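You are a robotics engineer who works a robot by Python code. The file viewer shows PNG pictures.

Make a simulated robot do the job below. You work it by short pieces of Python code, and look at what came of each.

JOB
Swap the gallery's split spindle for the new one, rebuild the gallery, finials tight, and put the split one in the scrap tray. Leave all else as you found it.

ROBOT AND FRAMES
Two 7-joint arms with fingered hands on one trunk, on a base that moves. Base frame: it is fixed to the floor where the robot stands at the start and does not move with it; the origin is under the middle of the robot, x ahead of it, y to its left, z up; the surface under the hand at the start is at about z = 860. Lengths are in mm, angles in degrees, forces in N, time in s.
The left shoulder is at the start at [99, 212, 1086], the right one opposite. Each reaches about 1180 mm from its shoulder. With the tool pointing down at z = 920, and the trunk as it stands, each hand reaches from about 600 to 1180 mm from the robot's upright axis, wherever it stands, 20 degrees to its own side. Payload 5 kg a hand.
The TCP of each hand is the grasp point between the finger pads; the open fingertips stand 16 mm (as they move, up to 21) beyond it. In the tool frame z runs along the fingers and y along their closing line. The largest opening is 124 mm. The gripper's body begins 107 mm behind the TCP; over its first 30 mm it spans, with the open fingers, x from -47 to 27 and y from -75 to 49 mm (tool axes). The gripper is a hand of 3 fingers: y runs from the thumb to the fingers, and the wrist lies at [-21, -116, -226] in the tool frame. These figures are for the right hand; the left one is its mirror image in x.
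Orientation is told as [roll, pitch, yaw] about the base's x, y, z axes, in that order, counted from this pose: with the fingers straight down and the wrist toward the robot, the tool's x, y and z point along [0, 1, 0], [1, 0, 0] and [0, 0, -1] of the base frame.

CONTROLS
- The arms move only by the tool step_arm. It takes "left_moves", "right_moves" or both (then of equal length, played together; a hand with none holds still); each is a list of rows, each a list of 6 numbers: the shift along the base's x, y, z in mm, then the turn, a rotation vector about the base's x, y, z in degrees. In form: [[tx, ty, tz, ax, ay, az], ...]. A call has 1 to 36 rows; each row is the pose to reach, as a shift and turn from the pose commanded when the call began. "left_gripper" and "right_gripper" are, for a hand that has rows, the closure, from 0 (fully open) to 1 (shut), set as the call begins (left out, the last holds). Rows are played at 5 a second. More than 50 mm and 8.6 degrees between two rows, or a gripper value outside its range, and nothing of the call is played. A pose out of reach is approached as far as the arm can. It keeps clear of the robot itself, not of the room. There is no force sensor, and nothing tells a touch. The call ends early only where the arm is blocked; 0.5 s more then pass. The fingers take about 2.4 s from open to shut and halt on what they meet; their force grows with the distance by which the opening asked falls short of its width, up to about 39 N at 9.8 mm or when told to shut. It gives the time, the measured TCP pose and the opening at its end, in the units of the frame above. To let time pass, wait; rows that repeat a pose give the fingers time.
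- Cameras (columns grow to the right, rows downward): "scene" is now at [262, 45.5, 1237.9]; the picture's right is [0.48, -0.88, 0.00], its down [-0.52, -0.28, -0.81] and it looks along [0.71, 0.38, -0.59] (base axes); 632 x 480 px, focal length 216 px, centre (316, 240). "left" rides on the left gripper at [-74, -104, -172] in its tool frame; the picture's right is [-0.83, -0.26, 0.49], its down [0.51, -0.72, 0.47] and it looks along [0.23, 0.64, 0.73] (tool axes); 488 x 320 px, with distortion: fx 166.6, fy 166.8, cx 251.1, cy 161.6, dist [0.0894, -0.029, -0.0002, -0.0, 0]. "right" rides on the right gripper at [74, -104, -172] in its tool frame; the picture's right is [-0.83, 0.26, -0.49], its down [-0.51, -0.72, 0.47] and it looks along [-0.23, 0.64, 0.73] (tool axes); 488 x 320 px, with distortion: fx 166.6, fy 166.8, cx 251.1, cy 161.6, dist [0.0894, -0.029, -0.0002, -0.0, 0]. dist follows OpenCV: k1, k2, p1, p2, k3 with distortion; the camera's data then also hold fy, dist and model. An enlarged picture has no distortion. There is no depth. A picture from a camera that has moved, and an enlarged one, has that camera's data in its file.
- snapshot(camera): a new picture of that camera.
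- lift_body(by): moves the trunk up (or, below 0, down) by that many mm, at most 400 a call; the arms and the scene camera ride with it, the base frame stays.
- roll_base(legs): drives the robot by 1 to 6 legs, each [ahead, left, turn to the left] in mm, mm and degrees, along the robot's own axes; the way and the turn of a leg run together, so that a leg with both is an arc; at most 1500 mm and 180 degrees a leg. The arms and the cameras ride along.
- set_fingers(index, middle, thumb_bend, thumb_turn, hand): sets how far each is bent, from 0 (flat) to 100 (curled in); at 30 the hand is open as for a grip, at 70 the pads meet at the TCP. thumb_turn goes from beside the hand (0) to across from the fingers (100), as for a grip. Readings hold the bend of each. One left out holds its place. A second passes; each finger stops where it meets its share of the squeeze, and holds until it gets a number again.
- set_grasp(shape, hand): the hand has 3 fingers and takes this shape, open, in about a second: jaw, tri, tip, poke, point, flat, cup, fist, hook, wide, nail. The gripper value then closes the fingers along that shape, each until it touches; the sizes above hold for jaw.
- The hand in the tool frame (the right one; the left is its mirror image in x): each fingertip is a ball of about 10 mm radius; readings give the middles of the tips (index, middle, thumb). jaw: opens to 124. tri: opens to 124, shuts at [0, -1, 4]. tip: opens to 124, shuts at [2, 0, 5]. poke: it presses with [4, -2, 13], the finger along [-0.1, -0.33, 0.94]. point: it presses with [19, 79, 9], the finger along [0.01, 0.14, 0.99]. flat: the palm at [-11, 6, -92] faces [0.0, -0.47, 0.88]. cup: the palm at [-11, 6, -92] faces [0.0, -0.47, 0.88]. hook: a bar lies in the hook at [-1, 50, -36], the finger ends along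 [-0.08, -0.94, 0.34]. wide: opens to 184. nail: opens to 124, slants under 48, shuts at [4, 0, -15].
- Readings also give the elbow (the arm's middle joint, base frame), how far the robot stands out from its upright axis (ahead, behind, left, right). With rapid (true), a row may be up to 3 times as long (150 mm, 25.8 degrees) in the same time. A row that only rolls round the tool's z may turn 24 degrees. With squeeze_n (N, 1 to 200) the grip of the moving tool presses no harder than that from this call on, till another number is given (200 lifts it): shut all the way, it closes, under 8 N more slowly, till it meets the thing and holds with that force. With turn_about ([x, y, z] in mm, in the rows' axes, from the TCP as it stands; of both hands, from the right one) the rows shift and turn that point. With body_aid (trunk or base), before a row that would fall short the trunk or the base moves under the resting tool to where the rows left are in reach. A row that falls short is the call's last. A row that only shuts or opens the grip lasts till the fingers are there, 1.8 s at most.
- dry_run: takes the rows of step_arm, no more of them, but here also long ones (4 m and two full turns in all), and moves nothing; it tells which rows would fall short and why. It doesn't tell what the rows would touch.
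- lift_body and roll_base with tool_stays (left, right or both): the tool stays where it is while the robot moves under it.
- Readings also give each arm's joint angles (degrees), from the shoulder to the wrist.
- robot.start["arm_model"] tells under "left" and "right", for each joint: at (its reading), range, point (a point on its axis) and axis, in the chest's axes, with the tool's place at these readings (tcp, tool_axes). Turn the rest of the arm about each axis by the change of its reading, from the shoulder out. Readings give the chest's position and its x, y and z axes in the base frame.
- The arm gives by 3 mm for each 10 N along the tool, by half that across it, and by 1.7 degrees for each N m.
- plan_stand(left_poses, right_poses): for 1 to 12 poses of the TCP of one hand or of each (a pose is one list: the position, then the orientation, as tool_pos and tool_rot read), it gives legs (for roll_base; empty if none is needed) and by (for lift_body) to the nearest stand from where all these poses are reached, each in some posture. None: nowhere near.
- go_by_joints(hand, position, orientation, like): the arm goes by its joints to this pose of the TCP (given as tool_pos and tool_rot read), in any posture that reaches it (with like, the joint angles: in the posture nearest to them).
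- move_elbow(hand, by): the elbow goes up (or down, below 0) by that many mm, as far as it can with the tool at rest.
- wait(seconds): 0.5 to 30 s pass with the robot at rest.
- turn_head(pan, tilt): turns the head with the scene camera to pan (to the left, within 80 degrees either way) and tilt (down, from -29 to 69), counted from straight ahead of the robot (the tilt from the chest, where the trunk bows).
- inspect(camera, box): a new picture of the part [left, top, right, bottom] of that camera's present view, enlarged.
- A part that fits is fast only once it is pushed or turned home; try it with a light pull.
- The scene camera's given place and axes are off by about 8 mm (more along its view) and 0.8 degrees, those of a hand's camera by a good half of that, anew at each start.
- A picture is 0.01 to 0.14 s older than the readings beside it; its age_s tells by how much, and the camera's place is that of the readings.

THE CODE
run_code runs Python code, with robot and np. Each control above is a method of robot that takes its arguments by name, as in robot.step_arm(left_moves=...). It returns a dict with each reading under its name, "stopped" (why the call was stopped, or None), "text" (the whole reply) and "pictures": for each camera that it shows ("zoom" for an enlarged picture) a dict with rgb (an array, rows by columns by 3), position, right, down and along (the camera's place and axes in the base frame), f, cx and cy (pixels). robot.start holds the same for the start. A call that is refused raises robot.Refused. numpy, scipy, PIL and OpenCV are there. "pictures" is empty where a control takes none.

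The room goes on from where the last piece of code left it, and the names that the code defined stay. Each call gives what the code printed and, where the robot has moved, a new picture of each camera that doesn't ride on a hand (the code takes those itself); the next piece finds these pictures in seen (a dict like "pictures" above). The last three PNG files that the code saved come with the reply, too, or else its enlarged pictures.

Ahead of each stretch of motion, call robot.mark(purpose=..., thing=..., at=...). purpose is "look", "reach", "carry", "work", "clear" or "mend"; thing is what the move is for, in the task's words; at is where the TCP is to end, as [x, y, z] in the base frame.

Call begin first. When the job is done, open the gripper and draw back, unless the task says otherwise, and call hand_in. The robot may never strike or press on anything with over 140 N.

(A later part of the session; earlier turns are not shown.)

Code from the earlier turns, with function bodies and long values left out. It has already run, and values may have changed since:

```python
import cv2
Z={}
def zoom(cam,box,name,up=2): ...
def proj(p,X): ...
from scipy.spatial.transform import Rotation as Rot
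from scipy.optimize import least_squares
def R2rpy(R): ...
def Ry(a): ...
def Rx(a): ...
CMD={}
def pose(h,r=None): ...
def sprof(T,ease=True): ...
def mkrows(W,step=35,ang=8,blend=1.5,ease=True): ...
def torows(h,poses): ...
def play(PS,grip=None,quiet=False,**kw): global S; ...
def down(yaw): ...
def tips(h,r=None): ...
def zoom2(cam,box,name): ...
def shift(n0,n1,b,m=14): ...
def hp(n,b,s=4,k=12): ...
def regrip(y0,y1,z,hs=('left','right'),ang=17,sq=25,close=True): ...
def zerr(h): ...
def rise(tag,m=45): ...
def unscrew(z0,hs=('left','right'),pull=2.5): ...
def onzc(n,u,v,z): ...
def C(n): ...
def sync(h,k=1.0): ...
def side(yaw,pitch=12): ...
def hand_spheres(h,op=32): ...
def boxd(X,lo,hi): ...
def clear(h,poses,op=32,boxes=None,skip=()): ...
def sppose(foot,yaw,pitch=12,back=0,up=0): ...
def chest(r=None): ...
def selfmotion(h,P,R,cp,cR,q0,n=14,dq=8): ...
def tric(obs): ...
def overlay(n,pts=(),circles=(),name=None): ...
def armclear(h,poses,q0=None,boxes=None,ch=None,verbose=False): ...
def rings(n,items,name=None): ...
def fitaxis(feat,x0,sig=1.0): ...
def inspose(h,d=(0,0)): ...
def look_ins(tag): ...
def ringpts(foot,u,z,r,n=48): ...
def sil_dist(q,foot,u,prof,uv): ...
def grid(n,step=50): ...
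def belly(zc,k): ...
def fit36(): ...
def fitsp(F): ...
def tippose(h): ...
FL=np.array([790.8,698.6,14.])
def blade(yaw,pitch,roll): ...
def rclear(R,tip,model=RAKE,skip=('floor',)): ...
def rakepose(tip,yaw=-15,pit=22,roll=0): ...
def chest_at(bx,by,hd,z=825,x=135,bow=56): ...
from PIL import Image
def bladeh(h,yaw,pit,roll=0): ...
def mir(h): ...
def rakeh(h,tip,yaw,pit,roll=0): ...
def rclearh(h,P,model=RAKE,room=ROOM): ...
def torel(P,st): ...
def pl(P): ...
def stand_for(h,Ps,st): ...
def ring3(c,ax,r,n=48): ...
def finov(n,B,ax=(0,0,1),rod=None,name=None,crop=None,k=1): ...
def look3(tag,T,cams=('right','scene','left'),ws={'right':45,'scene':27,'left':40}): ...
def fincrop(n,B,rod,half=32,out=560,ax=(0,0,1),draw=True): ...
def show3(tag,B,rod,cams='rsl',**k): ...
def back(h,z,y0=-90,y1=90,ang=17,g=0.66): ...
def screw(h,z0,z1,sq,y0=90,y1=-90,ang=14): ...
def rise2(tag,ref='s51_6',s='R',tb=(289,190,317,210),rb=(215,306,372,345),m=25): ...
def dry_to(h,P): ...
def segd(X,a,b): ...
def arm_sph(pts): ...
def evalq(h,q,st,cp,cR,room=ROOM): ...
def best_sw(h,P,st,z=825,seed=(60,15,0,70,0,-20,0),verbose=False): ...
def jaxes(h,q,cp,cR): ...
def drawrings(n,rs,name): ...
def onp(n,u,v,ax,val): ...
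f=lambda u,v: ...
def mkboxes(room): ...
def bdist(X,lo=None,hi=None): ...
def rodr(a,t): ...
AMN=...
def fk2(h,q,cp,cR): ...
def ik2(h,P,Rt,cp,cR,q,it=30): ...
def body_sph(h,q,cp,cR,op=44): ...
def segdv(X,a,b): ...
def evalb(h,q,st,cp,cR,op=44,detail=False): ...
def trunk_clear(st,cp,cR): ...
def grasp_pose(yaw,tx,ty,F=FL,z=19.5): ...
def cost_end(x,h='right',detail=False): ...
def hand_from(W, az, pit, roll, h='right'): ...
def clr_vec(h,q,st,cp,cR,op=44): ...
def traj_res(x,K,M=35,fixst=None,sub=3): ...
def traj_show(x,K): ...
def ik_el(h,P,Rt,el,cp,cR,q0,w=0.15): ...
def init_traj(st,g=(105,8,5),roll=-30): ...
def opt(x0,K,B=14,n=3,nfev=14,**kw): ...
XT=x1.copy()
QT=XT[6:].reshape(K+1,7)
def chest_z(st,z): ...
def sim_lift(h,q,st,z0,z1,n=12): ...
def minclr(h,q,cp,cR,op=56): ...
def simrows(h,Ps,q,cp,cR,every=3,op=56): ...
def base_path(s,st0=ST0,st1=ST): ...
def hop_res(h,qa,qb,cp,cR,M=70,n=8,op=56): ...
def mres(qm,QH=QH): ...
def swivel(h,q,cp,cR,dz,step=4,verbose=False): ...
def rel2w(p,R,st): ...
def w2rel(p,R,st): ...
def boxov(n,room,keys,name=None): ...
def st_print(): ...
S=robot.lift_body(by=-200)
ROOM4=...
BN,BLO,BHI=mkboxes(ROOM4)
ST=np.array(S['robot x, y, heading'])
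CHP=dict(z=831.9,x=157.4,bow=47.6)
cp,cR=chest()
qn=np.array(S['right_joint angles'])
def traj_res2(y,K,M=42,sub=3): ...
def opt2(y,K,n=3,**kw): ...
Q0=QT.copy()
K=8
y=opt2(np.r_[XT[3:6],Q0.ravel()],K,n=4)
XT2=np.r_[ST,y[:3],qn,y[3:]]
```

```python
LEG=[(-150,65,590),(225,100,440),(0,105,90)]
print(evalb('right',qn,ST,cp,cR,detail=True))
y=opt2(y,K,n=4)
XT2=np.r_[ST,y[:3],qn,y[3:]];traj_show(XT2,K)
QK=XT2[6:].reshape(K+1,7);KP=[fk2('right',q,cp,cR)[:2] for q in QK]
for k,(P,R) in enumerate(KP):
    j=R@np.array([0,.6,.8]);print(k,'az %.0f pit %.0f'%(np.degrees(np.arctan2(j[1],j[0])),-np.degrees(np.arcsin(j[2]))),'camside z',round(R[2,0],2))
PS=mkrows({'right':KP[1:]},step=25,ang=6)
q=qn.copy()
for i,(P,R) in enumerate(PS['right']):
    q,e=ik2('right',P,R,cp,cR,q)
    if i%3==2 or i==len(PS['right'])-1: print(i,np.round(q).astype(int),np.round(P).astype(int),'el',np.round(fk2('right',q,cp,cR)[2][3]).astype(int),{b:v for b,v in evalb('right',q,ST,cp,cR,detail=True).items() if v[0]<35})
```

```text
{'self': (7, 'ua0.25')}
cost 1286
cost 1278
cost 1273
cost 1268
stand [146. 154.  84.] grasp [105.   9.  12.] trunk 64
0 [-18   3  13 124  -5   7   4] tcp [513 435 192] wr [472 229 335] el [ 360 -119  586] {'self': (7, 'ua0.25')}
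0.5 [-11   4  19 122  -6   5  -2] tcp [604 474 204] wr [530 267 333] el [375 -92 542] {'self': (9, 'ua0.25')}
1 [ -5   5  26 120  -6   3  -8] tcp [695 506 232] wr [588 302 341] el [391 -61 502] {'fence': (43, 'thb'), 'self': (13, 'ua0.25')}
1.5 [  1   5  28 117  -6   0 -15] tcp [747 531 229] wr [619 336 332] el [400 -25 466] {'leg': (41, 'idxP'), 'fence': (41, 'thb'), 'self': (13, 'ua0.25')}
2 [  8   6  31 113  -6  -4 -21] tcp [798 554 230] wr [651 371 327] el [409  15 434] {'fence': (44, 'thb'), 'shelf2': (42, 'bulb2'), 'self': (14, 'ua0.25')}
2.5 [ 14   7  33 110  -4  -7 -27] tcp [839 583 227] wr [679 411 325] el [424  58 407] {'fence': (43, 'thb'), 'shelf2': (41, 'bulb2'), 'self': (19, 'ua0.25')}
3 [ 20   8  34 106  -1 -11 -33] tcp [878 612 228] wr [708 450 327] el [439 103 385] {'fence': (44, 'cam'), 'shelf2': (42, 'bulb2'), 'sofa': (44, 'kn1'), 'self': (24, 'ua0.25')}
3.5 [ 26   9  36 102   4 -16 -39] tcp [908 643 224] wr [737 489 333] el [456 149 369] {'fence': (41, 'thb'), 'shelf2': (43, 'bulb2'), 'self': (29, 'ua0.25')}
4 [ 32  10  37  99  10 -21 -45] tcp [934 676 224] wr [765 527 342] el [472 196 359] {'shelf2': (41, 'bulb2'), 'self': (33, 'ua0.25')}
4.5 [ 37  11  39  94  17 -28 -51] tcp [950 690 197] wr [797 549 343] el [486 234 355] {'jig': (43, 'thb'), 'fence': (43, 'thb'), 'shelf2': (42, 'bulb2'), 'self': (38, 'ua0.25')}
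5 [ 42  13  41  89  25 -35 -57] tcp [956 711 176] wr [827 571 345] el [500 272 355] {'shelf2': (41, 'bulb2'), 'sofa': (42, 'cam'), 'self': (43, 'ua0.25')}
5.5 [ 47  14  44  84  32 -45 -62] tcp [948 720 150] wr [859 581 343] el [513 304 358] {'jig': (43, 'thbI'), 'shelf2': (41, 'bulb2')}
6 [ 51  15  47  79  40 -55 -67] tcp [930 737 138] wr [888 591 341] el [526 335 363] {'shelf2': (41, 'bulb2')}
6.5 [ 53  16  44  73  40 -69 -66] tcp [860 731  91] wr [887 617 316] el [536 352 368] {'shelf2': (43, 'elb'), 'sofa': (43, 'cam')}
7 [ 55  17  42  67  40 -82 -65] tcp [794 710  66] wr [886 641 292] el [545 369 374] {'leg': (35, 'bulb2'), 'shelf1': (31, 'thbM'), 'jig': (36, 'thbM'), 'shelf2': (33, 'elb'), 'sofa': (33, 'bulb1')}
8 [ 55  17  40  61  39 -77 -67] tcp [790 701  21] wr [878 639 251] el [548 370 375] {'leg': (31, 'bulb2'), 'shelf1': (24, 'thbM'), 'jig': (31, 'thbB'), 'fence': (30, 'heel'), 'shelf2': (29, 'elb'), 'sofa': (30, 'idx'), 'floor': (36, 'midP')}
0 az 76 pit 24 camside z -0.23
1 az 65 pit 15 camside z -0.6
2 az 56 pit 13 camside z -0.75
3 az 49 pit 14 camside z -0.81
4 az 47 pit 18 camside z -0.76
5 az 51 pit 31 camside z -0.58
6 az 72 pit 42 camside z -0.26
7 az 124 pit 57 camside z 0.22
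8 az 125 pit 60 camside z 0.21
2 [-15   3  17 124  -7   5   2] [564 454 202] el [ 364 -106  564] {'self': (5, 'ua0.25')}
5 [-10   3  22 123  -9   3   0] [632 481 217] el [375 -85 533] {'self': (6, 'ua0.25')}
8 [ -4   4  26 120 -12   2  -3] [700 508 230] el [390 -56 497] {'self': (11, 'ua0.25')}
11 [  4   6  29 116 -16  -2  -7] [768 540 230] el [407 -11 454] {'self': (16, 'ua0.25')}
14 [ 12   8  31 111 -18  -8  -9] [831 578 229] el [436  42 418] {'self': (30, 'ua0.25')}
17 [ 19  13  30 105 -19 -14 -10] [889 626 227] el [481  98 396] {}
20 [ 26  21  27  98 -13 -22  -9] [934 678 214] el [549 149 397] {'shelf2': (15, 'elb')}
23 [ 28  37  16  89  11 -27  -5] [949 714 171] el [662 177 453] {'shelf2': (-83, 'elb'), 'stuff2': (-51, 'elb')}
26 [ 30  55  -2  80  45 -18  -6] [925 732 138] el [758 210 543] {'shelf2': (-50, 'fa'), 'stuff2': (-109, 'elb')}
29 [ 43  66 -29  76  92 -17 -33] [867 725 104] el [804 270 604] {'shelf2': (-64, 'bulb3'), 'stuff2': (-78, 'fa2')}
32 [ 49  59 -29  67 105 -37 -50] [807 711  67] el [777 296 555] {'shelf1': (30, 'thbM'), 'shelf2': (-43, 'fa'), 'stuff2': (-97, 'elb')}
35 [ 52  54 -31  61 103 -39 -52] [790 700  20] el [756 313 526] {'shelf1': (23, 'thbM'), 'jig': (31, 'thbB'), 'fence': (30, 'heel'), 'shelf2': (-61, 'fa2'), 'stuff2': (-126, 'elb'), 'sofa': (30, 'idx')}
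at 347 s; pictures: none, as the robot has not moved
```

```python
def nullv(h,q):
    p,R_,pts,axs=fk2(h,q,cp,cR);J=np.vstack([np.cross(axs,p-pts).T,axs.T*230]);v=np.linalg.svd(J)[2][-1];return v*np.sign(v[2] if abs(v[2])>1e-3 else v[4])
def traj_res3(y,K,M=42,sub=2,k0=1,wn=6):
    g=y[:3];Q=np.vstack([qn,y[3:].reshape(K,7)]);out=[traj_res2(y,K,M,sub)]
    for k in range(k0,K):
        d=Q[k+1]-Q[k];out+=[[wn*nullv('right',Q[k]+d*s)@d for s in(.25,.75)]]
    if k0:
        n,X,r,_=body_sph('right',Q[k0],cp,cR);out+=[np.maximum(X[:,0]+r-640,0)*0.5]
    return np.concatenate(out)
def opt3(y,K,n=3,**kw):
    for i in range(n):
        b=np.r_[10,4,8,np.tile([12,12,12,12,25,15,25],K)]
        s=least_squares(traj_res3,y,args=(K,),kwargs=kw,bounds=(y-b,y+b),max_nfev=14,x_scale=b);y=s.x;print('cost',round(s.cost))
    return y
def simpath(Ps,q,every=3,th=35,op=44):
    worst=(999,)
    for i,(P,R) in enumerate(Ps):
        q,e=ik2('right',P,R,cp,cR,q);o=evalb('right',q,ST,cp,cR,op=op,detail=True)
        for b,v in o.items():
            if b!='self' and v[0]<worst[0]: worst=(v[0],v[1],b,i)
        if every and (i%every==every-1 or i==len(Ps)-1): print(i,np.round(q).astype(int),np.round(P).astype(int),'el',np.round(fk2('right',q,cp,cR)[2][3]).astype(int),{b:v for b,v in o.items() if v[0]<th})
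    print('worst',worst);return q
def jrows(Qs,h='right',step=22,ang=6.5,ease=True):
    # tool poses along a smooth joint path
    from scipy.interpolate import PchipInterpolator
    Qs=np.array(Qs,float);f=PchipInterpolator(np.arange(len(Qs)),Qs) if len(Qs)>2 else (lambda t:Qs[0]+(Qs[1]-Qs[0])*np.asarray(t)[...,None])
    T=np.linspace(0,len(Qs)-1,40*len(Qs));Ps=[fk2(h,q,cp,cR)[:2] for q in f(T)]
    L=np.r_[0,np.cumsum([max(np.linalg.norm(b[0]-a[0])/step,np.degrees(Rot.from_matrix(b[1]@a[1].T).magnitude())/ang) for a,b in zip(Ps,Ps[1:])])]
    return [fk2(h,f(np.interp(s*L[-1],L,T)),cp,cR)[:2] for s in sprof(L[-1],ease)]
Q1=np.vstack([[-15,3,15,124,40,-10,-70],QK[1:]]).astype(float);Q1[1:7,4]=35;Q1[1:7,6]=-67;Q1[1:4,5]-=10;K=9
y3=opt3(np.r_[y[:3],Q1.ravel()],K,n=4)
XT3=np.r_[ST,y3[:3],qn,y3[3:]];traj_show(XT3,K);QK=XT3[6:].reshape(K+1,7)
simpath(jrows(QK[1:]),QK[1]);
```

```text
cost 1317
cost 1309
cost 1306
cost 1305
stand [146. 154.  84.] grasp [105.   9.  12.] trunk 64
0 [-18   3  13 124  -5   7   4] tcp [513 435 192] wr [472 229 335] el [ 360 -119  586] {'self': (7, 'ua0.25')}
0.5 [-14   3  15 122  14   9 -25] tcp [564 463 198] wr [495 253 324] el [ 367 -102  557] {'self': (5, 'ua0.25')}
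1 [-10   3  17 120  34  10 -54] tcp [620 484 207] wr [519 277 315] el [374 -83 529] {'self': (5, 'ua0.25')}
1.5 [ -4   4  23 118  29  10 -60] tcp [693 509 227] wr [567 305 314] el [382 -54 495] {'leg': (41, 'midP'), 'fence': (42, 'thb'), 'self': (5, 'ua0.25')}
2 [  1   4  28 115  24   9 -66] tcp [763 527 255] wr [613 331 317] el [391 -23 464] {'leg': (44, 'midP'), 'self': (6, 'ua0.25')}
2.5 [  8   5  31 112  19   8 -72] tcp [815 557 278] wr [650 368 318] el [404  17 432] {'fence': (42, 'cam'), 'sofa': (42, 'midP'), 'self': (10, 'ua0.25')}
3 [ 14   6  35 109  14   7 -78] tcp [866 583 305] wr [687 403 324] el [418  60 405] {'fence': (42, 'cam'), 'shelf2': (42, 'bulb2'), 'self': (14, 'ua0.25')}
3.5 [ 20   7  37 105  10   6 -84] tcp [908 605 313] wr [719 435 323] el [432 103 384] {'fence': (44, 'cam'), 'self': (18, 'ua0.25')}
4 [ 26   8  39 101   5   4 -89] tcp [949 625 324] wr [750 467 324] el [446 147 368] {'self': (22, 'ua0.25')}
4.5 [ 31  10  38  97   7  -8 -87] tcp [967 659 275] wr [767 510 324] el [468 185 361] {'fence': (42, 'cam'), 'self': (32, 'ua0.25')}
5 [ 36  12  36  93   8 -20 -86] tcp [977 689 233] wr [785 552 329] el [490 223 358] {'fence': (42, 'cam'), 'self': (42, 'ua0.50')}
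5.5 [ 41  14  37  89  12 -31 -82] tcp [980 702 189] wr [808 582 334] el [505 260 357] {'fence': (43, 'cam'), 'sofa': (42, 'wr-')}
6 [ 45  15  37  85  17 -42 -78] tcp [968 718 155] wr [832 611 341] el [520 297 360] {'leg': (42, 'bulb1'), 'shelf2': (42, 'bulb2')}
6.5 [ 49  15  41  81  25 -51 -73] tcp [949 720 128] wr [859 613 340] el [527 321 362] {'leg': (42, 'bulb2'), 'shelf1': (42, 'thbI'), 'jig': (42, 'thbI'), 'shelf2': (42, 'bulb2')}
7 [ 52  16  44  77  33 -59 -68] tcp [920 731 115] wr [883 615 339] el [533 344 366] {'shelf2': (41, 'bulb2')}
7.5 [ 53  16  43  72  37 -71 -66] tcp [856 724  82] wr [885 628 315] el [540 356 370] {'leg': (40, 'bulb2'), 'shelf1': (41, 'thbI'), 'jig': (43, 'thbM'), 'shelf2': (39, 'elb'), 'sofa': (40, 'cam')}
8 [ 55  17  41  67  41 -82 -64] tcp [794 710  66] wr [885 640 293] el [546 366 374] {'leg': (35, 'bulb2'), 'shelf1': (31, 'thbM'), 'jig': (36, 'thbM'), 'shelf2': (32, 'elb'), 'sofa': (33, 'bulb1')}
9 [ 55  17  40  61  39 -77 -67] tcp [790 701  21] wr [878 639 251] el [548 371 375] {'leg': (31, 'bulb2'), 'shelf1': (24, 'thbM'), 'jig': (31, 'thbB'), 'fence': (30, 'heel'), 'shelf2': (30, 'elb'), 'sofa': (30, 'idx'), 'floor': (36, 'midP')}
2 [ -7   4  21 119  31  10 -57] [666 496 220] el [378 -68 511] {'self': (4, 'ua0.25')}
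5 [ -2   4  25 117  27  10 -63] [726 513 240] el [386 -43 483] {'self': (5, 'ua0.25')}
8 [  4   4  29 114  22   9 -69] [784 536 264] el [395 -10 453] {'self': (7, 'ua0.25')}
11 [ 10   5  33 111  17   8 -75] [836 566 291] el [409  32 421] {'self': (11, 'ua0.25')}
14 [ 18   6  36 107  12   7 -82] [890 593 315] el [425  83 393] {'self': (16, 'ua0.25')}
17 [ 26   8  39 101   6   4 -89] [947 622 324] el [445 144 369] {'self': (22, 'ua0.25')}
20 [ 32  10  38  97   6  -7 -88] [968 665 281] el [469 189 360] {'self': (32, 'ua0.25')}
23 [ 37  13  36  92   9 -23 -86] [979 692 222] el [494 233 357] {}
26 [ 44  14  37  87  14 -38 -81] [977 712 171] el [514 283 358] {}
29 [ 48  15  40  82  22 -48 -75] [956 723 137] el [524 318 361] {}
32 [ 52  15  44  78  31 -57 -69] [931 729 121] el [531 342 365] {}
35 [ 53  16  44  74  36 -68 -66] [872 730  94] el [537 355 369] {}
38 [ 54  17  42  69  40 -79 -65] [811 717  75] el [543 364 372] {}
41 [ 55  17  40  62  40 -79 -66] [785 700  28] el [547 372 375] {'leg': (31, 'bulb2'), 'shelf1': (23, 'thbM'), 'jig': (31, 'thbB'), 'fence': (34, 'heel'), 'shelf2': (31, 'elb'), 'sofa': (25, 'idx')}
42 [ 55  17  40  61  39 -78 -67] [790 700  20] el [547 372 375] {'leg': (31, 'bulb2'), 'shelf1': (23, 'thbM'), 'jig': (31, 'thbB'), 'fence': (30, 'heel'), 'shelf2': (31, 'elb'), 'sofa': (30, 'idx')}
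worst (23, 'thbM', 'shelf1', 41)
at 347 s; pictures: none, as the robot has not moved
```

```python
def traj_res3(y,K,M=42,sub=2,k0=1,wn=6):
    g=y[:3];Q=np.vstack([qn,y[3:].reshape(K,7)]);out=[traj_res2(y,K,M,sub)]
    for k in range(k0,K):
        d=Q[k+1]-Q[k];out+=[[wn*nullv('right',Q[k]+d*s)@d for s in(.25,.75)]]
    if k0:
        n,X,r,_=body_sph('right',Q[k0],cp,cR);out+=[np.maximum(X[:,0]+r-600,0)*3]
    return np.concatenate(out)
y3=opt3(y3,K,n=2)
XT3=np.r_[ST,y3[:3],qn,y3[3:]];traj_show(XT3,K);QK=XT3[6:].reshape(K+1,7)
P,R=fk2('right',QK[1],cp,cR)[:2]
robot.mark(purpose='mend',thing='fallen left finial',at=[790,700,20])
t0=S['time_s'];S=robot.go_by_joints(hand='right',position=[float(v) for v in P],orientation=[float(v) for v in R2rpy(R)],like=[float(v) for v in QK[1]]);print(S['text'][:300]);st_print();print(np.round(QK[1],1),S['time_s']-t0)
CMD['right']=pose('right');cp,cR=chest()
```

```text
cost 1312
cost 1312
stand [146. 154.  84.] grasp [105.   9.  12.] trunk 64
0 [-18   3  13 124  -5   7   4] tcp [513 435 192] wr [472 229 335] el [ 360 -119  586] {'self': (7, 'ua0.25')}
0.5 [-14   3  14 123  13   7 -23] tcp [546 462 199] wr [484 252 330] el [ 365 -105  563] {'self': (5, 'ua0.25')}
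1 [-11   3  15 123  32   8 -50] tcp [579 485 207] wr [497 276 326] el [370 -91 540] {'self': (4, 'ua0.25')}
1.5 [ -5   4  21 119  28   7 -55] tcp [668 509 222] wr [554 304 320] el [381 -61 503] {'leg': (41, 'midP'), 'fence': (41, 'thb'), 'self': (5, 'ua0.25')}
2 [  1   4  28 116  23   7 -61] tcp [754 525 248] wr [611 328 322] el [393 -28 469] {'leg': (42, 'midP'), 'self': (8, 'ua0.25')}
2.5 [  7   5  31 113  18   6 -67] tcp [809 556 269] wr [649 366 321] el [406  13 435] {'sofa': (41, 'midP'), 'self': (12, 'ua0.25')}
3 [ 14   6  34 110  12   6 -73] tcp [862 583 296] wr [686 402 325] el [420  57 407] {'fence': (41, 'cam'), 'shelf2': (40, 'bulb2'), 'self': (16, 'ua0.25')}
3.5 [ 20   7  36 105   8   4 -78] tcp [907 609 306] wr [720 437 325] el [437 102 385] {'fence': (44, 'cam'), 'shelf2': (42, 'bulb2'), 'self': (22, 'ua0.25')}
4 [ 26   9  39 101   3   2 -83] tcp [952 632 320] wr [754 472 329] el [455 148 369] {'self': (28, 'ua0.25')}
4.5 [ 32  11  37  97   4 -11 -82] tcp [971 662 265] wr [772 516 327] el [476 189 362] {'fence': (42, 'cam'), 'self': (36, 'ua0.50')}
5 [ 37  13  36  92   6 -24 -81] tcp [980 687 218] wr [790 560 330] el [497 229 359] {'fence': (42, 'cam')}
5.5 [ 42  14  37  88  11 -35 -77] tcp [982 699 178] wr [816 589 337] el [511 269 358] {'sofa': (44, 'wr-')}
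6 [ 47  15  38  83  16 -46 -72] tcp [969 715 148] wr [842 617 346] el [525 307 362] {'leg': (39, 'bulb2'), 'shelf2': (39, 'bulb2')}
6.5 [ 50  15  42  80  25 -54 -68] tcp [944 719 123] wr [868 617 343] el [530 331 364] {'leg': (42, 'bulb2'), 'shelf1': (39, 'thbI'), 'jig': (41, 'thbI'), 'shelf2': (39, 'bulb2')}
7 [ 53  15  46  76  33 -62 -63] tcp [910 733 114] wr [890 616 339] el [534 355 368] {'shelf2': (40, 'fa2')}
7.5 [ 54  16  43  72  37 -72 -64] tcp [851 726  83] wr [888 629 316] el [540 360 370] {'leg': (40, 'bulb2'), 'shelf1': (42, 'thbI'), 'shelf2': (39, 'elb'), 'sofa': (39, 'cam')}
8 [ 55  17  41  67  41 -82 -64] tcp [794 710  66] wr [885 640 293] el [546 366 374] {'leg': (35, 'bulb2'), 'shelf1': (30, 'thbM'), 'jig': (36, 'thbM'), 'shelf2': (32, 'elb'), 'sofa': (33, 'bulb1')}
9 [ 55  17  40  61  39 -77 -67] tcp [790 701  21] wr [878 639 251] el [548 371 375] {'leg': (31, 'bulb2'), 'shelf1': (24, 'thbM'), 'jig': (31, 'thbB'), 'fence': (30, 'heel'), 'shelf2': (30, 'elb'), 'sofa': (30, 'idx'), 'floor': (36, 'midP')}
time_s: 348.6
left_tool_pos: [-463.7, 540.2, 669.1]
left_tool_rot: [-0.4, 0.3, 103.8]
left_opening: 58.7
left_shape: jaw
left_bend: [51.0, 51.0, 51.0, 100.0]
left_fingertips: [[-8.9, 39.1, 4.9], [15.7, 39.2, 4.8], [-0.1, -40.3, 4.6]]
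left_joint angles: [-10.6, 37.0, 97.7, 134.0, 84.5, -90.3, 7.4]
le
None t 348.6 [146.4, 153.9, 83.9] out [426.0, 301.0, 704.0, 423.0] chest [162.9, 310.9, 832.6] bow 47.6 [-6.0, 557.0]
  left [-463.7, 540.2, 669.1] [-0.4, 0.3, 103.8] el [-391.4, 75.1, 632.1] q [-10.6, 37.0, 97.7, 134.0, 84.5, -90.3, 7.4] (145, 'idxP', 'sofa')
  right [579.4, 486.1, 206.1] [-37.1, -26.7, 100.5] el [369.0, -89.9, 537.8] q [-11.0, 2.8, 14.9, 122.5, 28.1, 7.2, -46.3] (63, 'thb', 'shelf1')
[-11.2   3.2  14.7 122.6  31.8   7.5 -49.9] 1.8000000000000114
at 349 s; pictures: scene
```

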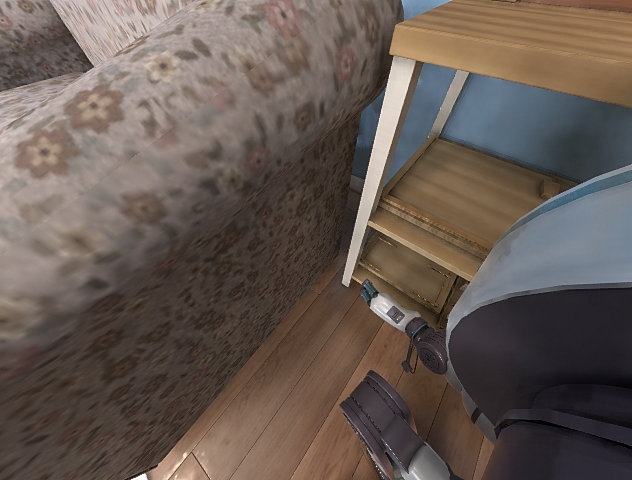

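```python
def state(op=44):
    global cp,cR
    cp,cR=chest();q=np.array(S['right_joint angles']);P,R,pts,_=fk2('right',q,cp,cR)
    print('q',q,'el',S['right_elbow'],'wr',np.round(pts[5]),'fkerr',np.round(P-pose('right')[0],1),'chest',cp,{b:v for b,v in evalb('right',q,ST,cp,cR,op=op,detail=True).items() if v[0]<50});return q
def seg(keys,run=True,op=44,minc=22,**kw):
    q=np.array(S['right_joint angles']);Ps=jrows([q]+list(keys),**kw)
    qq=q.copy();worst=(999,)
    for i,(P,R) in enumerate(Ps):
        qq,e=ik2('right',P,R,cp,cR,qq)
        for b,v in evalb('right',qq,ST,cp,cR,op=op,detail=True).items():
            if b!='self' and v[0]<worst[0]: worst=(v[0],v[1],b,i)
    print(len(Ps),'rows; sim end',np.round(qq),np.round(fk2('right',qq,cp,cR)[2][3]),'worst',worst)
    t=robot.dry_run(right_moves=torows('right',Ps))['text'];print(t.split('\n')[0][:400])
    if run and 'every row' in t and worst[0]>=minc: play({'right':Ps});state(op)
    return Ps
seg([QK[2],QK[3]]);
zoom('right',[0,0,488,320],'r63');zoom('scene',[300,170,520,380],'s63');
```

```text
16 rows; sim end [ 14.   6.  35. 110.   9.   5. -70.] [418.  59. 406.] worst (35, 'midP', 'leg', 7)
every row is in reach
t352.3 right [863.1 582.3 297. ] [-85.7, -4.6, 107.9] err [ 1.41 -1.41  0.56] [ 0.11 -0.17 -0.05] open 44.6 [[7.9, 31.3, 5.5], [-16.3, 33.0, 4.0], [-0.3, -32.6, 3.4]] q [14.1, 5.5, 34.8, 109.6, 6.3, 5.7, -67.8]
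q [ 14.1   5.5  34.8 109.6   6.3   5.7 -67.8] el [413.8, 59.1, 404.6] wr [686. 401. 326.] fkerr [-1.2  0.   0.6] chest [163.  310.9 832.2] {'fence': (41, 'cam'), 'shelf2': (41, 'bulb2'), 'self': (13, 'ua0.25')}
r63 (321, 488, 3) {'position': array([724.8, 433. , 228.3]), 'right': array([-0.47,  0.05,  0.88]), 'down': array([ 0.71, -0.56,  0.41]), 'along': array([0.52, 0.82, 0.23]), 'f': np.float64(161.9), 'cx': np.float64(258.1), 'cy': np.float64(163.0), 'age_s': np.float64(0.032), 'up': np.int64(2)}
s63 (480, 632, 3) {'position': array([235.8, 468. , 922.4]), 'right': array([ 0.63, -0.78,  0.  ]), 'down': array([-0.64, -0.52, -0.57]), 'along': array([ 0.45,  0.36, -0.82]), 'f': np.float64(494.7), 'cx': np.float64(101.1), 'cy': np.float64(160.0), 'age_s': np.float64(0.031), 'up': np.int64(2)}
at 352 s; pictures: scene, r63.png, s63.png
```

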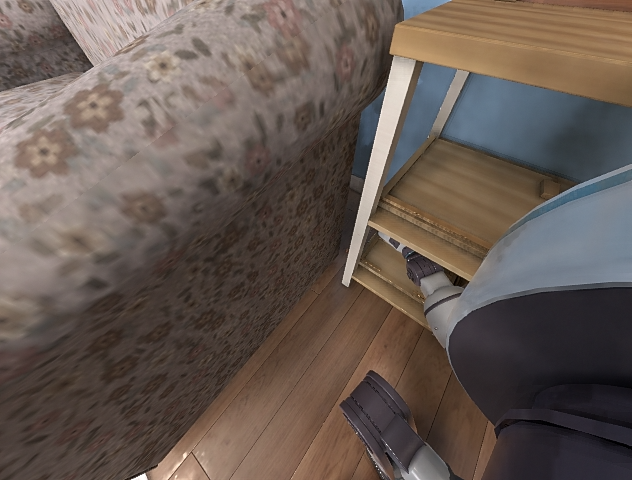

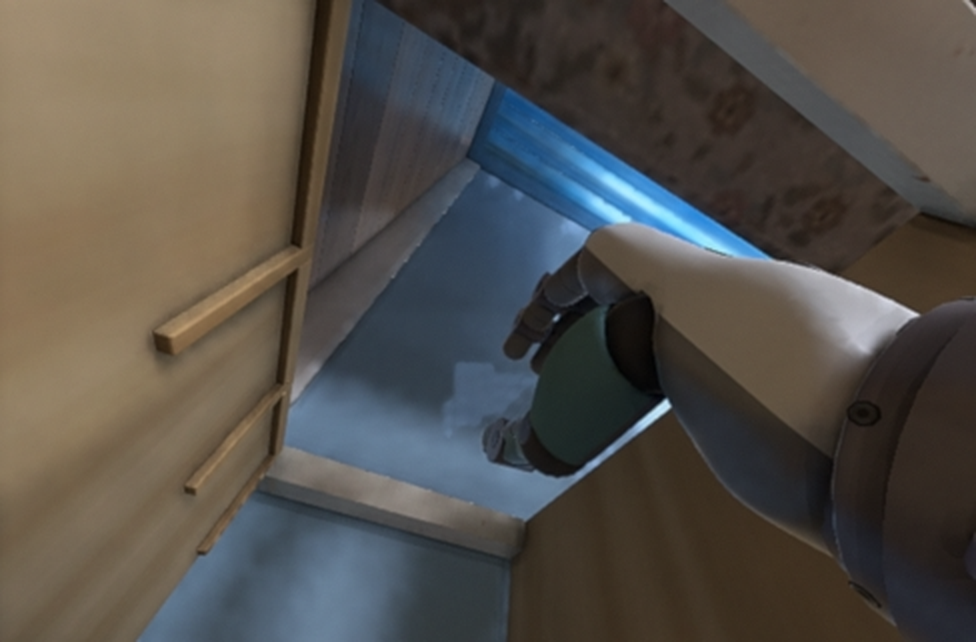

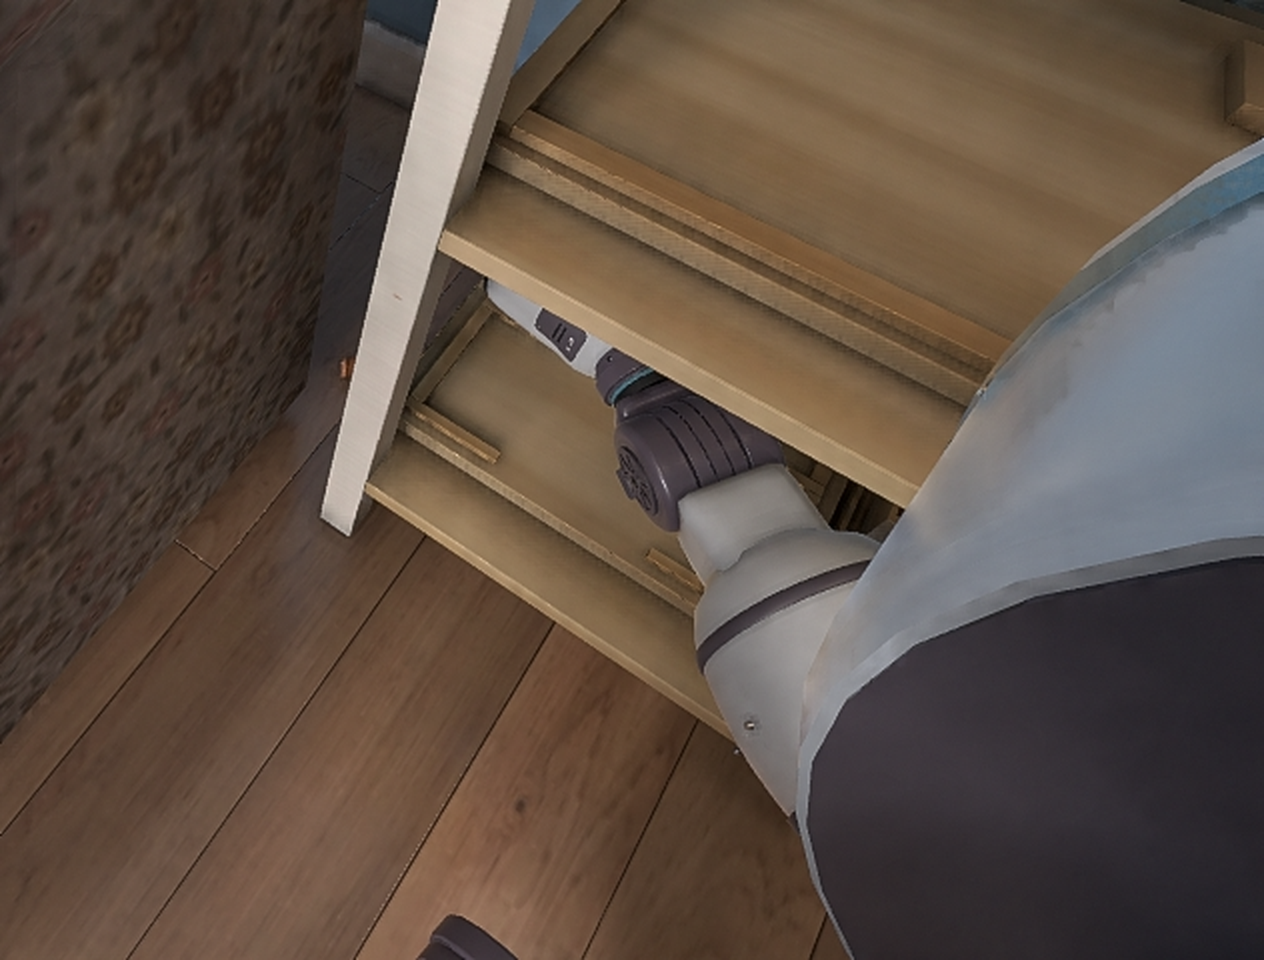

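```python
seg([QK[4],QK[5]]);
zoom('right',[0,0,488,320],'r64');
```

```text
13 rows; sim end [ 35.  15.  34.  92.   2. -23. -75.] [510. 219. 365.] worst (40, 'bulb2', 'shelf2', 1)
every row is in reach
t355.4 right [980.1 685.3 217.4] [-73.8, 16.0, 101.0] err [ 0.19 -2.24 -0.41] [-0.14 -0.24  0.17] open 44.6 [[7.9, 31.3, 5.5], [-16.3, 33.0, 4.0], [-0.3, -32.6, 3.4]] q [36.3, 13.2, 35.7, 92.6, 5.5, -23.6, -80.9]
q [ 36.3  13.2  35.7  92.6   5.5 -23.6 -80.9] el [499.5, 226.6, 359.2] wr [791. 558. 329.] fkerr [0.6 0.3 0.2] chest [164.2 310.8 829.7] {'fence': (41, 'cam'), 'sofa': (49, 'wr-'), 'self': (45, 'ua0.50')}
r64 (321, 488, 3) {'position': array([818.6, 546.8, 223.8]), 'right': array([-0.33,  0.45,  0.83]), 'down': array([ 0.7 , -0.47,  0.54]), 'along': array([ 0.63,  0.76, -0.16]), 'f': np.float64(161.9), 'cx': np.float64(258.1), 'cy': np.float64(163.0), 'age_s': np.float64(0.035), 'up': np.int64(2)}
at 355 s; pictures: scene, r64.png
```

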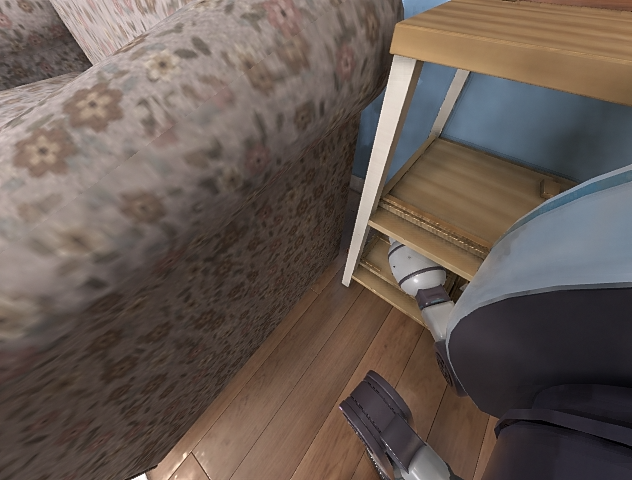

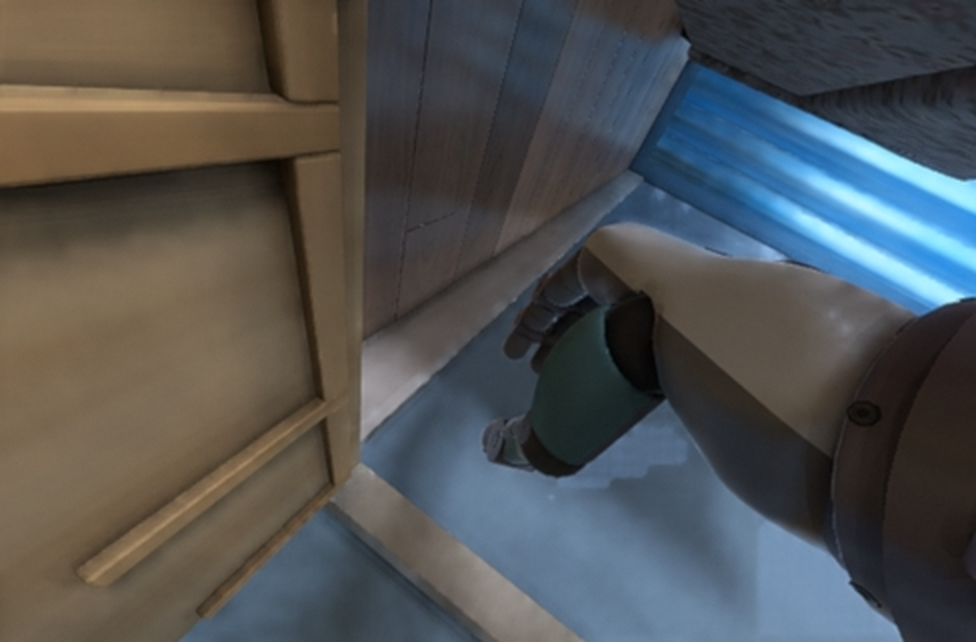

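```python
seg([QK[6],QK[7],QK[7]+(QK[8]-QK[7])*0.45]);
zoom('right',[0,0,488,320],'r65');overlay('r65',circles=[(FL,14)])
```

```text
15 rows; sim end [ 54.  16.  43.  72.  37. -71. -63.] [541. 360. 368.] worst (36, 'bulb2', 'leg', 6)
every row is in reach
t358.9 right [858.  725.3  84.4] [-0.3, 3.5, 95.7] err [ 0.34 -1.96  0.98] [ 0.09 -0.24 -0.25] open 44.6 [[7.9, 31.3, 5.5], [-16.3, 33.0, 4.0], [-0.3, -32.6, 3.4]] q [53.3, 16.4, 43.3, 72.4, 37.3, -70.6, -63.1]
q [ 53.3  16.4  43.3  72.4  37.3 -70.6 -63.1] el [540.6, 356.6, 367.7] wr [889. 625. 316.] fkerr [ 1.  -0.6 -0.6] chest [164.2 310.7 829.3] {'leg': (44, 'bulb2'), 'shelf1': (41, 'thbI'), 'jig': (43, 'thbM'), 'shelf2': (40, 'elb'), 'sofa': (42, 'cam')}
r65 (321, 488, 3) {'position': array([793.7, 623.5, 261.1]), 'right': array([0.79, 0.37, 0.48]), 'down': array([ 0.58, -0.69, -0.42]), 'along': array([ 0.17,  0.62, -0.77]), 'f': np.float64(161.9), 'cx': np.float64(258.1), 'cy': np.float64(163.0), 'age_s': np.float64(0.023), 'up': np.int64(2)}
at 359 s; pictures: scene, r65.png, r65o.png
```

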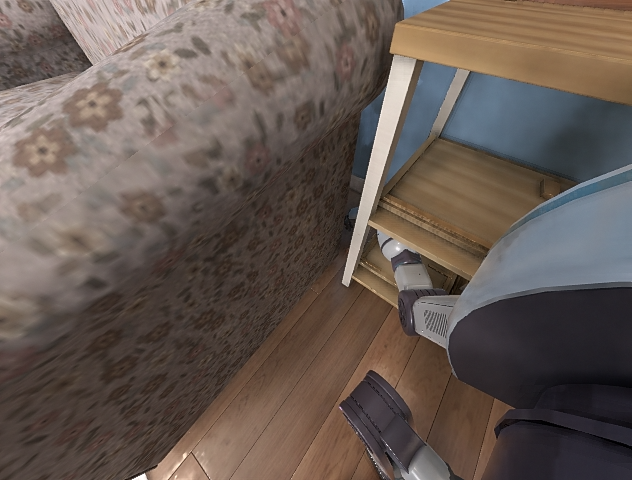

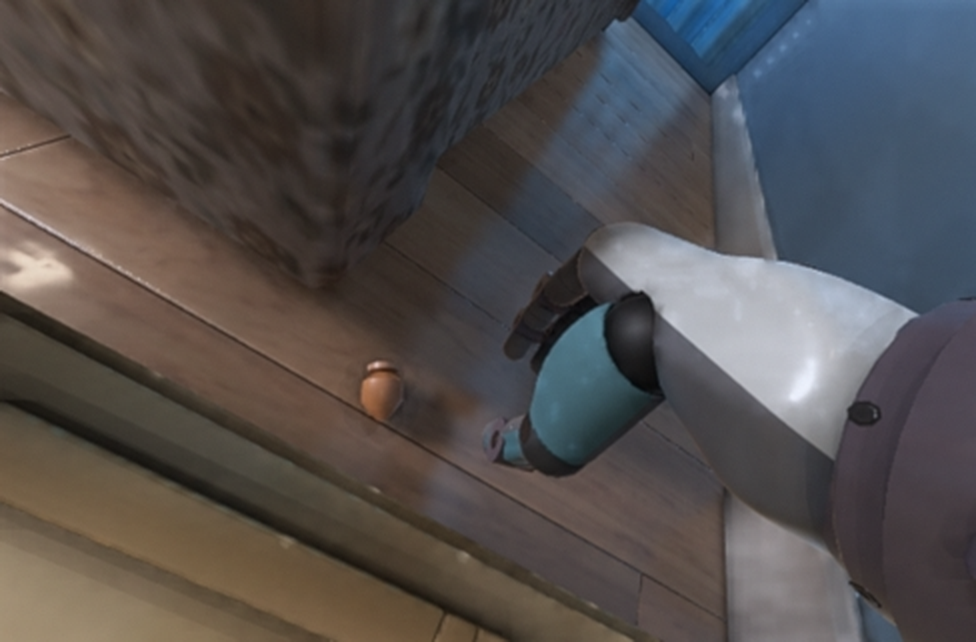

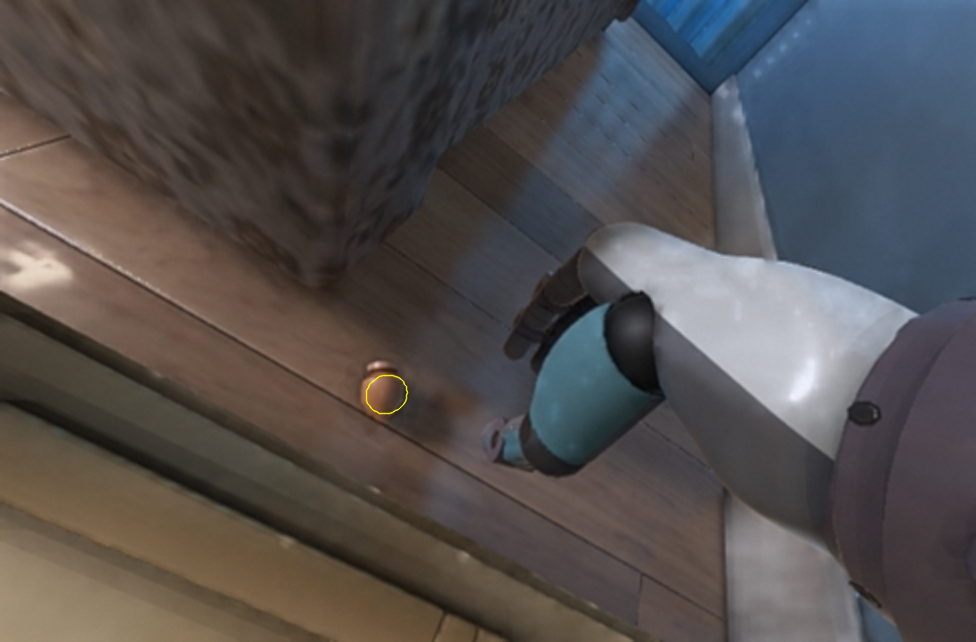

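```python
zoom('right',[166,178,216,212],'r65b')
def prof_ov(n,B,ax,name,prof=((0,11),(3.3,11),(7.5,8.3),(10.5,12.5),(14.5,13.6),(26.5,14),(35,8.5),(41,1.8))):
    p=Z[n];up=p.get('up',1);im=cv2.resize(p['rgb'],None,fx=up,fy=up,interpolation=cv2.INTER_CUBIC).copy();q=C(n);ax=np.array(ax,float);ax/=np.linalg.norm(ax)
    for h,r in prof: cv2.polylines(im,[np.round(proj(q,ring3(np.array(B)+ax*h,ax,r))*8).astype(np.int32)],True,(255,255,0),1,cv2.LINE_AA,3)
    Image.fromarray(im).save(name+'.png')
ax=np.array([0.5,-0.86,0.1]);c=np.array([788.3,698,14])
prof_ov('r65b',c-20.5*ax/np.linalg.norm(ax),ax,'r65bo')
print(onzc('r65',320,283,20),onzc('r65',320,283,0),onzc('r65',320,283,40))
```

```text
r65b (321, 488, 3) {'position': array([793.7, 623.5, 261.1]), 'right': array([0.79, 0.37, 0.48]), 'down': array([ 0.58, -0.69, -0.42]), 'along': array([ 0.17,  0.62, -0.77]), 'f': np.float64(1586.1), 'cx': np.float64(805.7), 'cy': np.float64(-153.2), 'age_s': np.float64(0.023), 'up': np.int64(2)}
[702.72 739.96  20.  ] [695.16 749.55   0.  ] [710.28 730.36  40.  ]
at 359 s; pictures: r65b.png, r65bo.png
```

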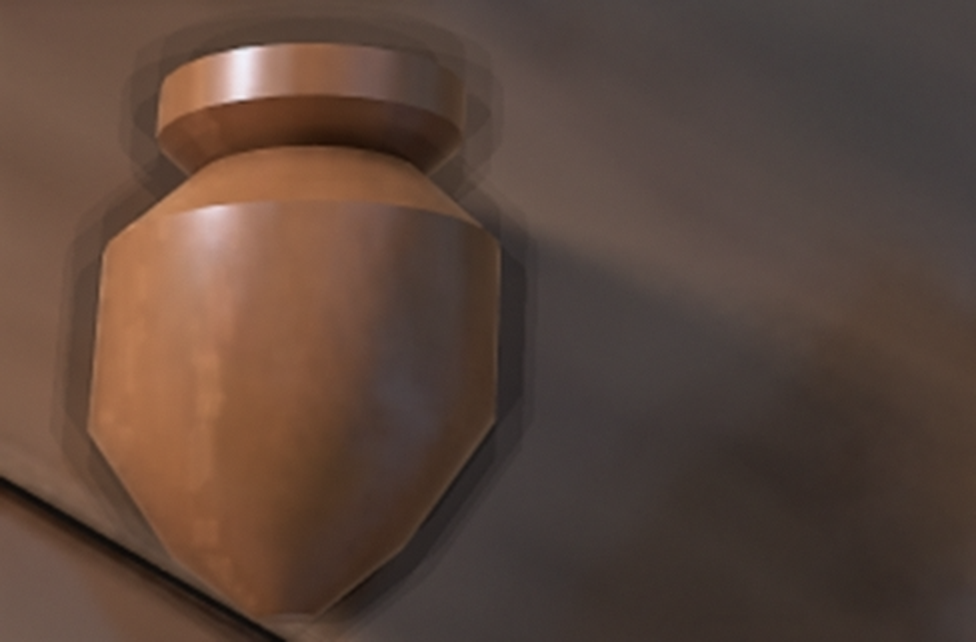

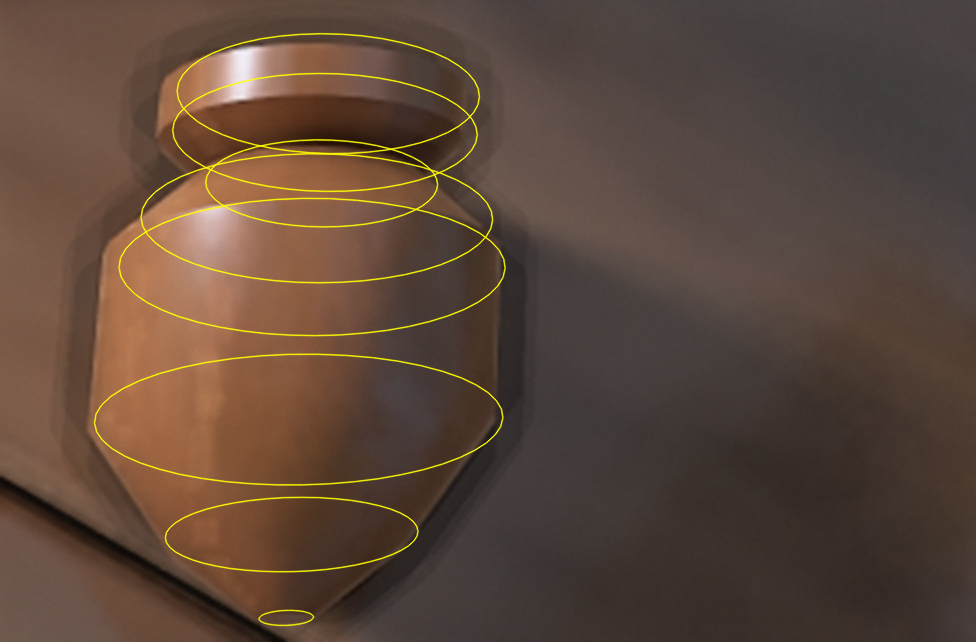

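```python
FL=np.array([787.7,697.5,14.]);FAX=np.array([0.53,-0.85,0])
qc=state()
def gpose(yaw,tx,ty,zmin=11.0,op=56):
    R=down(yaw)@Rx(tx)@Ry(ty);t=op/2+9.5;T=np.array([[8.5,t,5],[-16,t,4.5],[0,-t-1,3]])@R.T
    c=R@np.array([-3,0,4.5]);z=zmin-T[:,2].min()
    return np.r_[FL[:2]-c[:2],z],R,z+c[2]
for yaw in(75,80,85,90,95):
    best=None
    for tx in(3,6,9,12):
        for ty in(0,6,12,18):
            P,R,zc=gpose(yaw,tx,ty);q,e=ik2('right',P,R,cp,cR,QK[-1])
            for d in(-8,-4,0,4,8):
                q2,e=ik2('right',P,R,cp,cR,q+nullv('right',q)*d);o=evalb('right',q2,ST,cp,cR,op=56,detail=True);m=min(v[0] for b,v in o.items() if b!='self')
                sc=m-2.0*max(zc-16,0)
                if best is None or sc>best[0]: best=(sc,tx,ty,d,round(zc,1),np.round(q2),{b:v for b,v in o.items() if v[0]<30})
    print(yaw,best)
```

```text
q [ 53.3  16.4  43.3  72.4  37.3 -70.6 -63.1] el [540.6, 356.6, 367.7] wr [889. 625. 316.] fkerr [ 1.  -0.6 -0.6] chest [164.2 310.7 829.3] {'leg': (44, 'bulb2'), 'shelf1': (41, 'thbI'), 'jig': (43, 'thbM'), 'shelf2': (40, 'elb'), 'sofa': (42, 'cam')}
75 (1.0, 3, 6, -8, np.float64(14.3), array([ 47.,   7.,  44.,  77.,  33., -59., -43.]), {'leg': (14, 'cam'), 'shelf1': (7, 'thbB'), 'jig': (1, 'palm2'), 'fence': (1, 'heel'), 'sofa': (7, 'cam'), 'self': (11, 'ua0.25')})
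80 (np.float64(3.457513274295117), 6, 6, -8, np.float64(16.3), array([ 48.,  10.,  41.,  76.,  33., -63., -45.]), {'leg': (23, 'cam'), 'shelf1': (10, 'thbM'), 'jig': (11, 'palm2'), 'fence': (10, 'heel'), 'sofa': (4, 'cam'), 'self': (25, 'ua0.25')})
85 (np.float64(9.457513274295117), 6, 6, -8, np.float64(16.3), array([ 48.,  11.,  40.,  74.,  36., -64., -49.]), {'shelf1': (10, 'thbM'), 'jig': (12, 'palm2'), 'fence': (11, 'heel'), 'sofa': (10, 'cam')})
90 (11.0, 6, 0, -8, np.float64(15.4), array([ 46.,  11.,  38.,  76.,  34., -62., -53.]), {'leg': (18, 'cam'), 'shelf1': (11, 'thbM'), 'jig': (15, 'palm2'), 'fence': (15, 'heel'), 'sofa': (17, 'cam')})
95 (11.0, 6, 0, -8, np.float64(15.4), array([ 46.,  13.,  37.,  75.,  37., -64., -58.]), {'leg': (26, 'cam'), 'shelf1': (11, 'thbM'), 'jig': (16, 'palm2'), 'fence': (16, 'heel'), 'sofa': (23, 'cam')})
at 359 s; pictures: none, as the robot has not moved
```

```python
CMD['right']=pose('right')
PG,RG,zc=gpose(87,7,6,op=50);PG=PG+RG@np.array([0,1.0,0]);print(PG,zc,np.round(PG+np.array([[8.5,34,5],[-16,35,4],[0,-35.5,3]])@RG.T,1))
PS=mkrows({'right':[(PG+[3,6,42],RG),(PG,RG)]},step=16,ang=4,blend=1.0)
q=simpath(PS['right'],qc,every=1,th=30,op=50)
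for d in(-4,-8):
    q2,e=ik2('right',PG,RG,cp,cR,q+nullv('right',q)*d);print(d,np.round(q2),np.round(fk2('right',q2,cp,cR)[2][3]),evalb('right',q2,ST,cp,cR,op=50,detail=True))
```

```text
[785.27 699.21  21.18] 16.553233558870367 [[778.  732.9  13. ]
 [802.5 732.4  11.3]
 [783.1 663.7  22.5]]
0 [ 53  16  43  73  37 -71 -62] [852 724  83] el [536 354 365] {}
1 [ 53  15  43  75  36 -71 -59] [840 720  79] el [526 351 362] {'sofa': (25, 'cam')}
2 [ 52  13  44  76  34 -72 -57] [825 716  74] el [514 348 357] {'leg': (27, 'bulb2'), 'sofa': (14, 'cam')}
3 [ 51  12  44  77  33 -72 -54] [811 712  70] el [502 345 354] {'leg': (22, 'bulb2'), 'shelf1': (26, 'thbM'), 'sofa': (6, 'cam')}
4 [ 51  10  44  78  32 -72 -52] [797 708  65] el [491 343 351] {'leg': (18, 'bulb2'), 'shelf1': (22, 'thbM'), 'jig': (27, 'thbM'), 'sofa': (2, 'cam'), 'self': (27, 'ua0.25')}
5 [ 51   9  44  78  31 -72 -51] [789 704  55] el [485 342 349] {'leg': (17, 'bulb2'), 'shelf1': (18, 'thbM'), 'jig': (24, 'thbM'), 'sofa': (3, 'cam'), 'self': (23, 'ua0.25')}
6 [ 51   9  44  76  32 -70 -52] [787 702  41] el [483 342 349] {'leg': (18, 'bulb2'), 'shelf1': (16, 'thbM'), 'jig': (23, 'thbB'), 'sofa': (5, 'cam'), 'self': (22, 'ua0.25')}
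7 [ 51   9  44  74  32 -69 -53] [786 700  27] el [483 342 349] {'leg': (19, 'bulb2'), 'shelf1': (14, 'thbM'), 'jig': (20, 'palm2'), 'fence': (21, 'heel'), 'sofa': (7, 'cam'), 'self': (22, 'ua0.25')}
8 [ 51   9  44  74  32 -68 -54] [785 699  21] el [484 343 349] {'leg': (19, 'bulb2'), 'shelf1': (14, 'thbM'), 'jig': (17, 'palm2'), 'fence': (15, 'heel'), 'sofa': (8, 'cam'), 'self': (22, 'ua0.25')}
worst (2, 'cam', 'sofa', 4)
-4 [ 50.  11.  42.  74.  34. -67. -52.] [492. 333. 350.] {'leg': (24, 'bulb2'), 'shelf1': (14, 'thbM'), 'jig': (17, 'palm2'), 'fence': (15, 'heel'), 'sofa': (8, 'cam'), 'floor': (41, 'midP'), 'self': (29, 'ua0.25')}
-8 [ 48.  12.  40.  74.  36. -66. -50.] [501. 323. 352.] {'leg': (30, 'bulb2'), 'shelf1': (14, 'thbM'), 'jig': (17, 'palm2'), 'fence': (15, 'heel'), 'sofa': (8, 'cam'), 'floor': (41, 'midP'), 'self': (37, 'ua0.25')}
at 359 s; pictures: none, as the robot has not moved
```

```python
print([np.round(onzc('r65',u,v,35)) for u,v in((420,205),(435,160),(520,92),(610,25))])
PG,RG,zc=gpose(89,7,5,op=50);PG=PG+RG@np.array([0,1.0,0])
PS=mkrows({'right':[(PG+[4,5,40],RG)]},step=15,ang=3.5)
simpath(PS['right'],qc,every=0,op=50)
play(PS,grip={'right':0.595});qc=state(50)
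zoom('right',[150,130,330,290],'r66');overlay('r66',circles=[(FL,14)]+[(t,10) for t in tips('right')])
zoom('right',[0,0,488,320],'r66b');
```

```text
[array([712., 855.,  35.]), array([688., 922.,  35.]), array([ 682., 1183.,   35.]), array([ 676., 1933.,   35.])]
worst (5, 'cam', 'sofa', 5)
t360.7 right [786.9 705.   61.3] [5.1, 6.9, 89.5] err [-2.23  0.88  0.38] [0.1  0.1  0.49] open 49.7 [[8.7, 34.6, 5.0], [-16.0, 35.4, 4.9], [0.8, -35.3, 3.7]] q [48.6, 11.9, 40.5, 78.5, 34.6, -70.6, -50.6]
q [ 48.6  11.9  40.5  78.5  34.6 -70.6 -50.6] el [497.8, 324.4, 350.1] wr [829. 615. 294.] fkerr [ 2.1 -1.1 -2.2] chest [164.2 310.8 829.8] {'leg': (26, 'bulb2'), 'shelf1': (18, 'thbM'), 'jig': (24, 'thbM'), 'fence': (39, 'thbM'), 'sofa': (6, 'cam'), 'self': (37, 'ua0.25')}
r66 (321, 488, 3) {'position': array([728.6, 621.6, 247.6]), 'right': array([0.87, 0.3 , 0.38]), 'down': array([ 0.46, -0.78, -0.43]), 'along': array([ 0.17,  0.55, -0.82]), 'f': np.float64(345.8), 'cx': np.float64(265.6), 'cy': np.float64(65.2), 'age_s': np.float64(0.042), 'up': np.int64(2)}
r66b (321, 488, 3) {'position': array([728.6, 621.6, 247.6]), 'right': array([0.87, 0.3 , 0.38]), 'down': array([ 0.46, -0.78, -0.43]), 'along': array([ 0.17,  0.55, -0.82]), 'f': np.float64(161.9), 'cx': np.float64(258.1), 'cy': np.float64(163.0), 'age_s': np.float64(0.042), 'up': np.int64(2)}
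at 361 s; pictures: scene, r66.png, r66o.png, r66b.png
```

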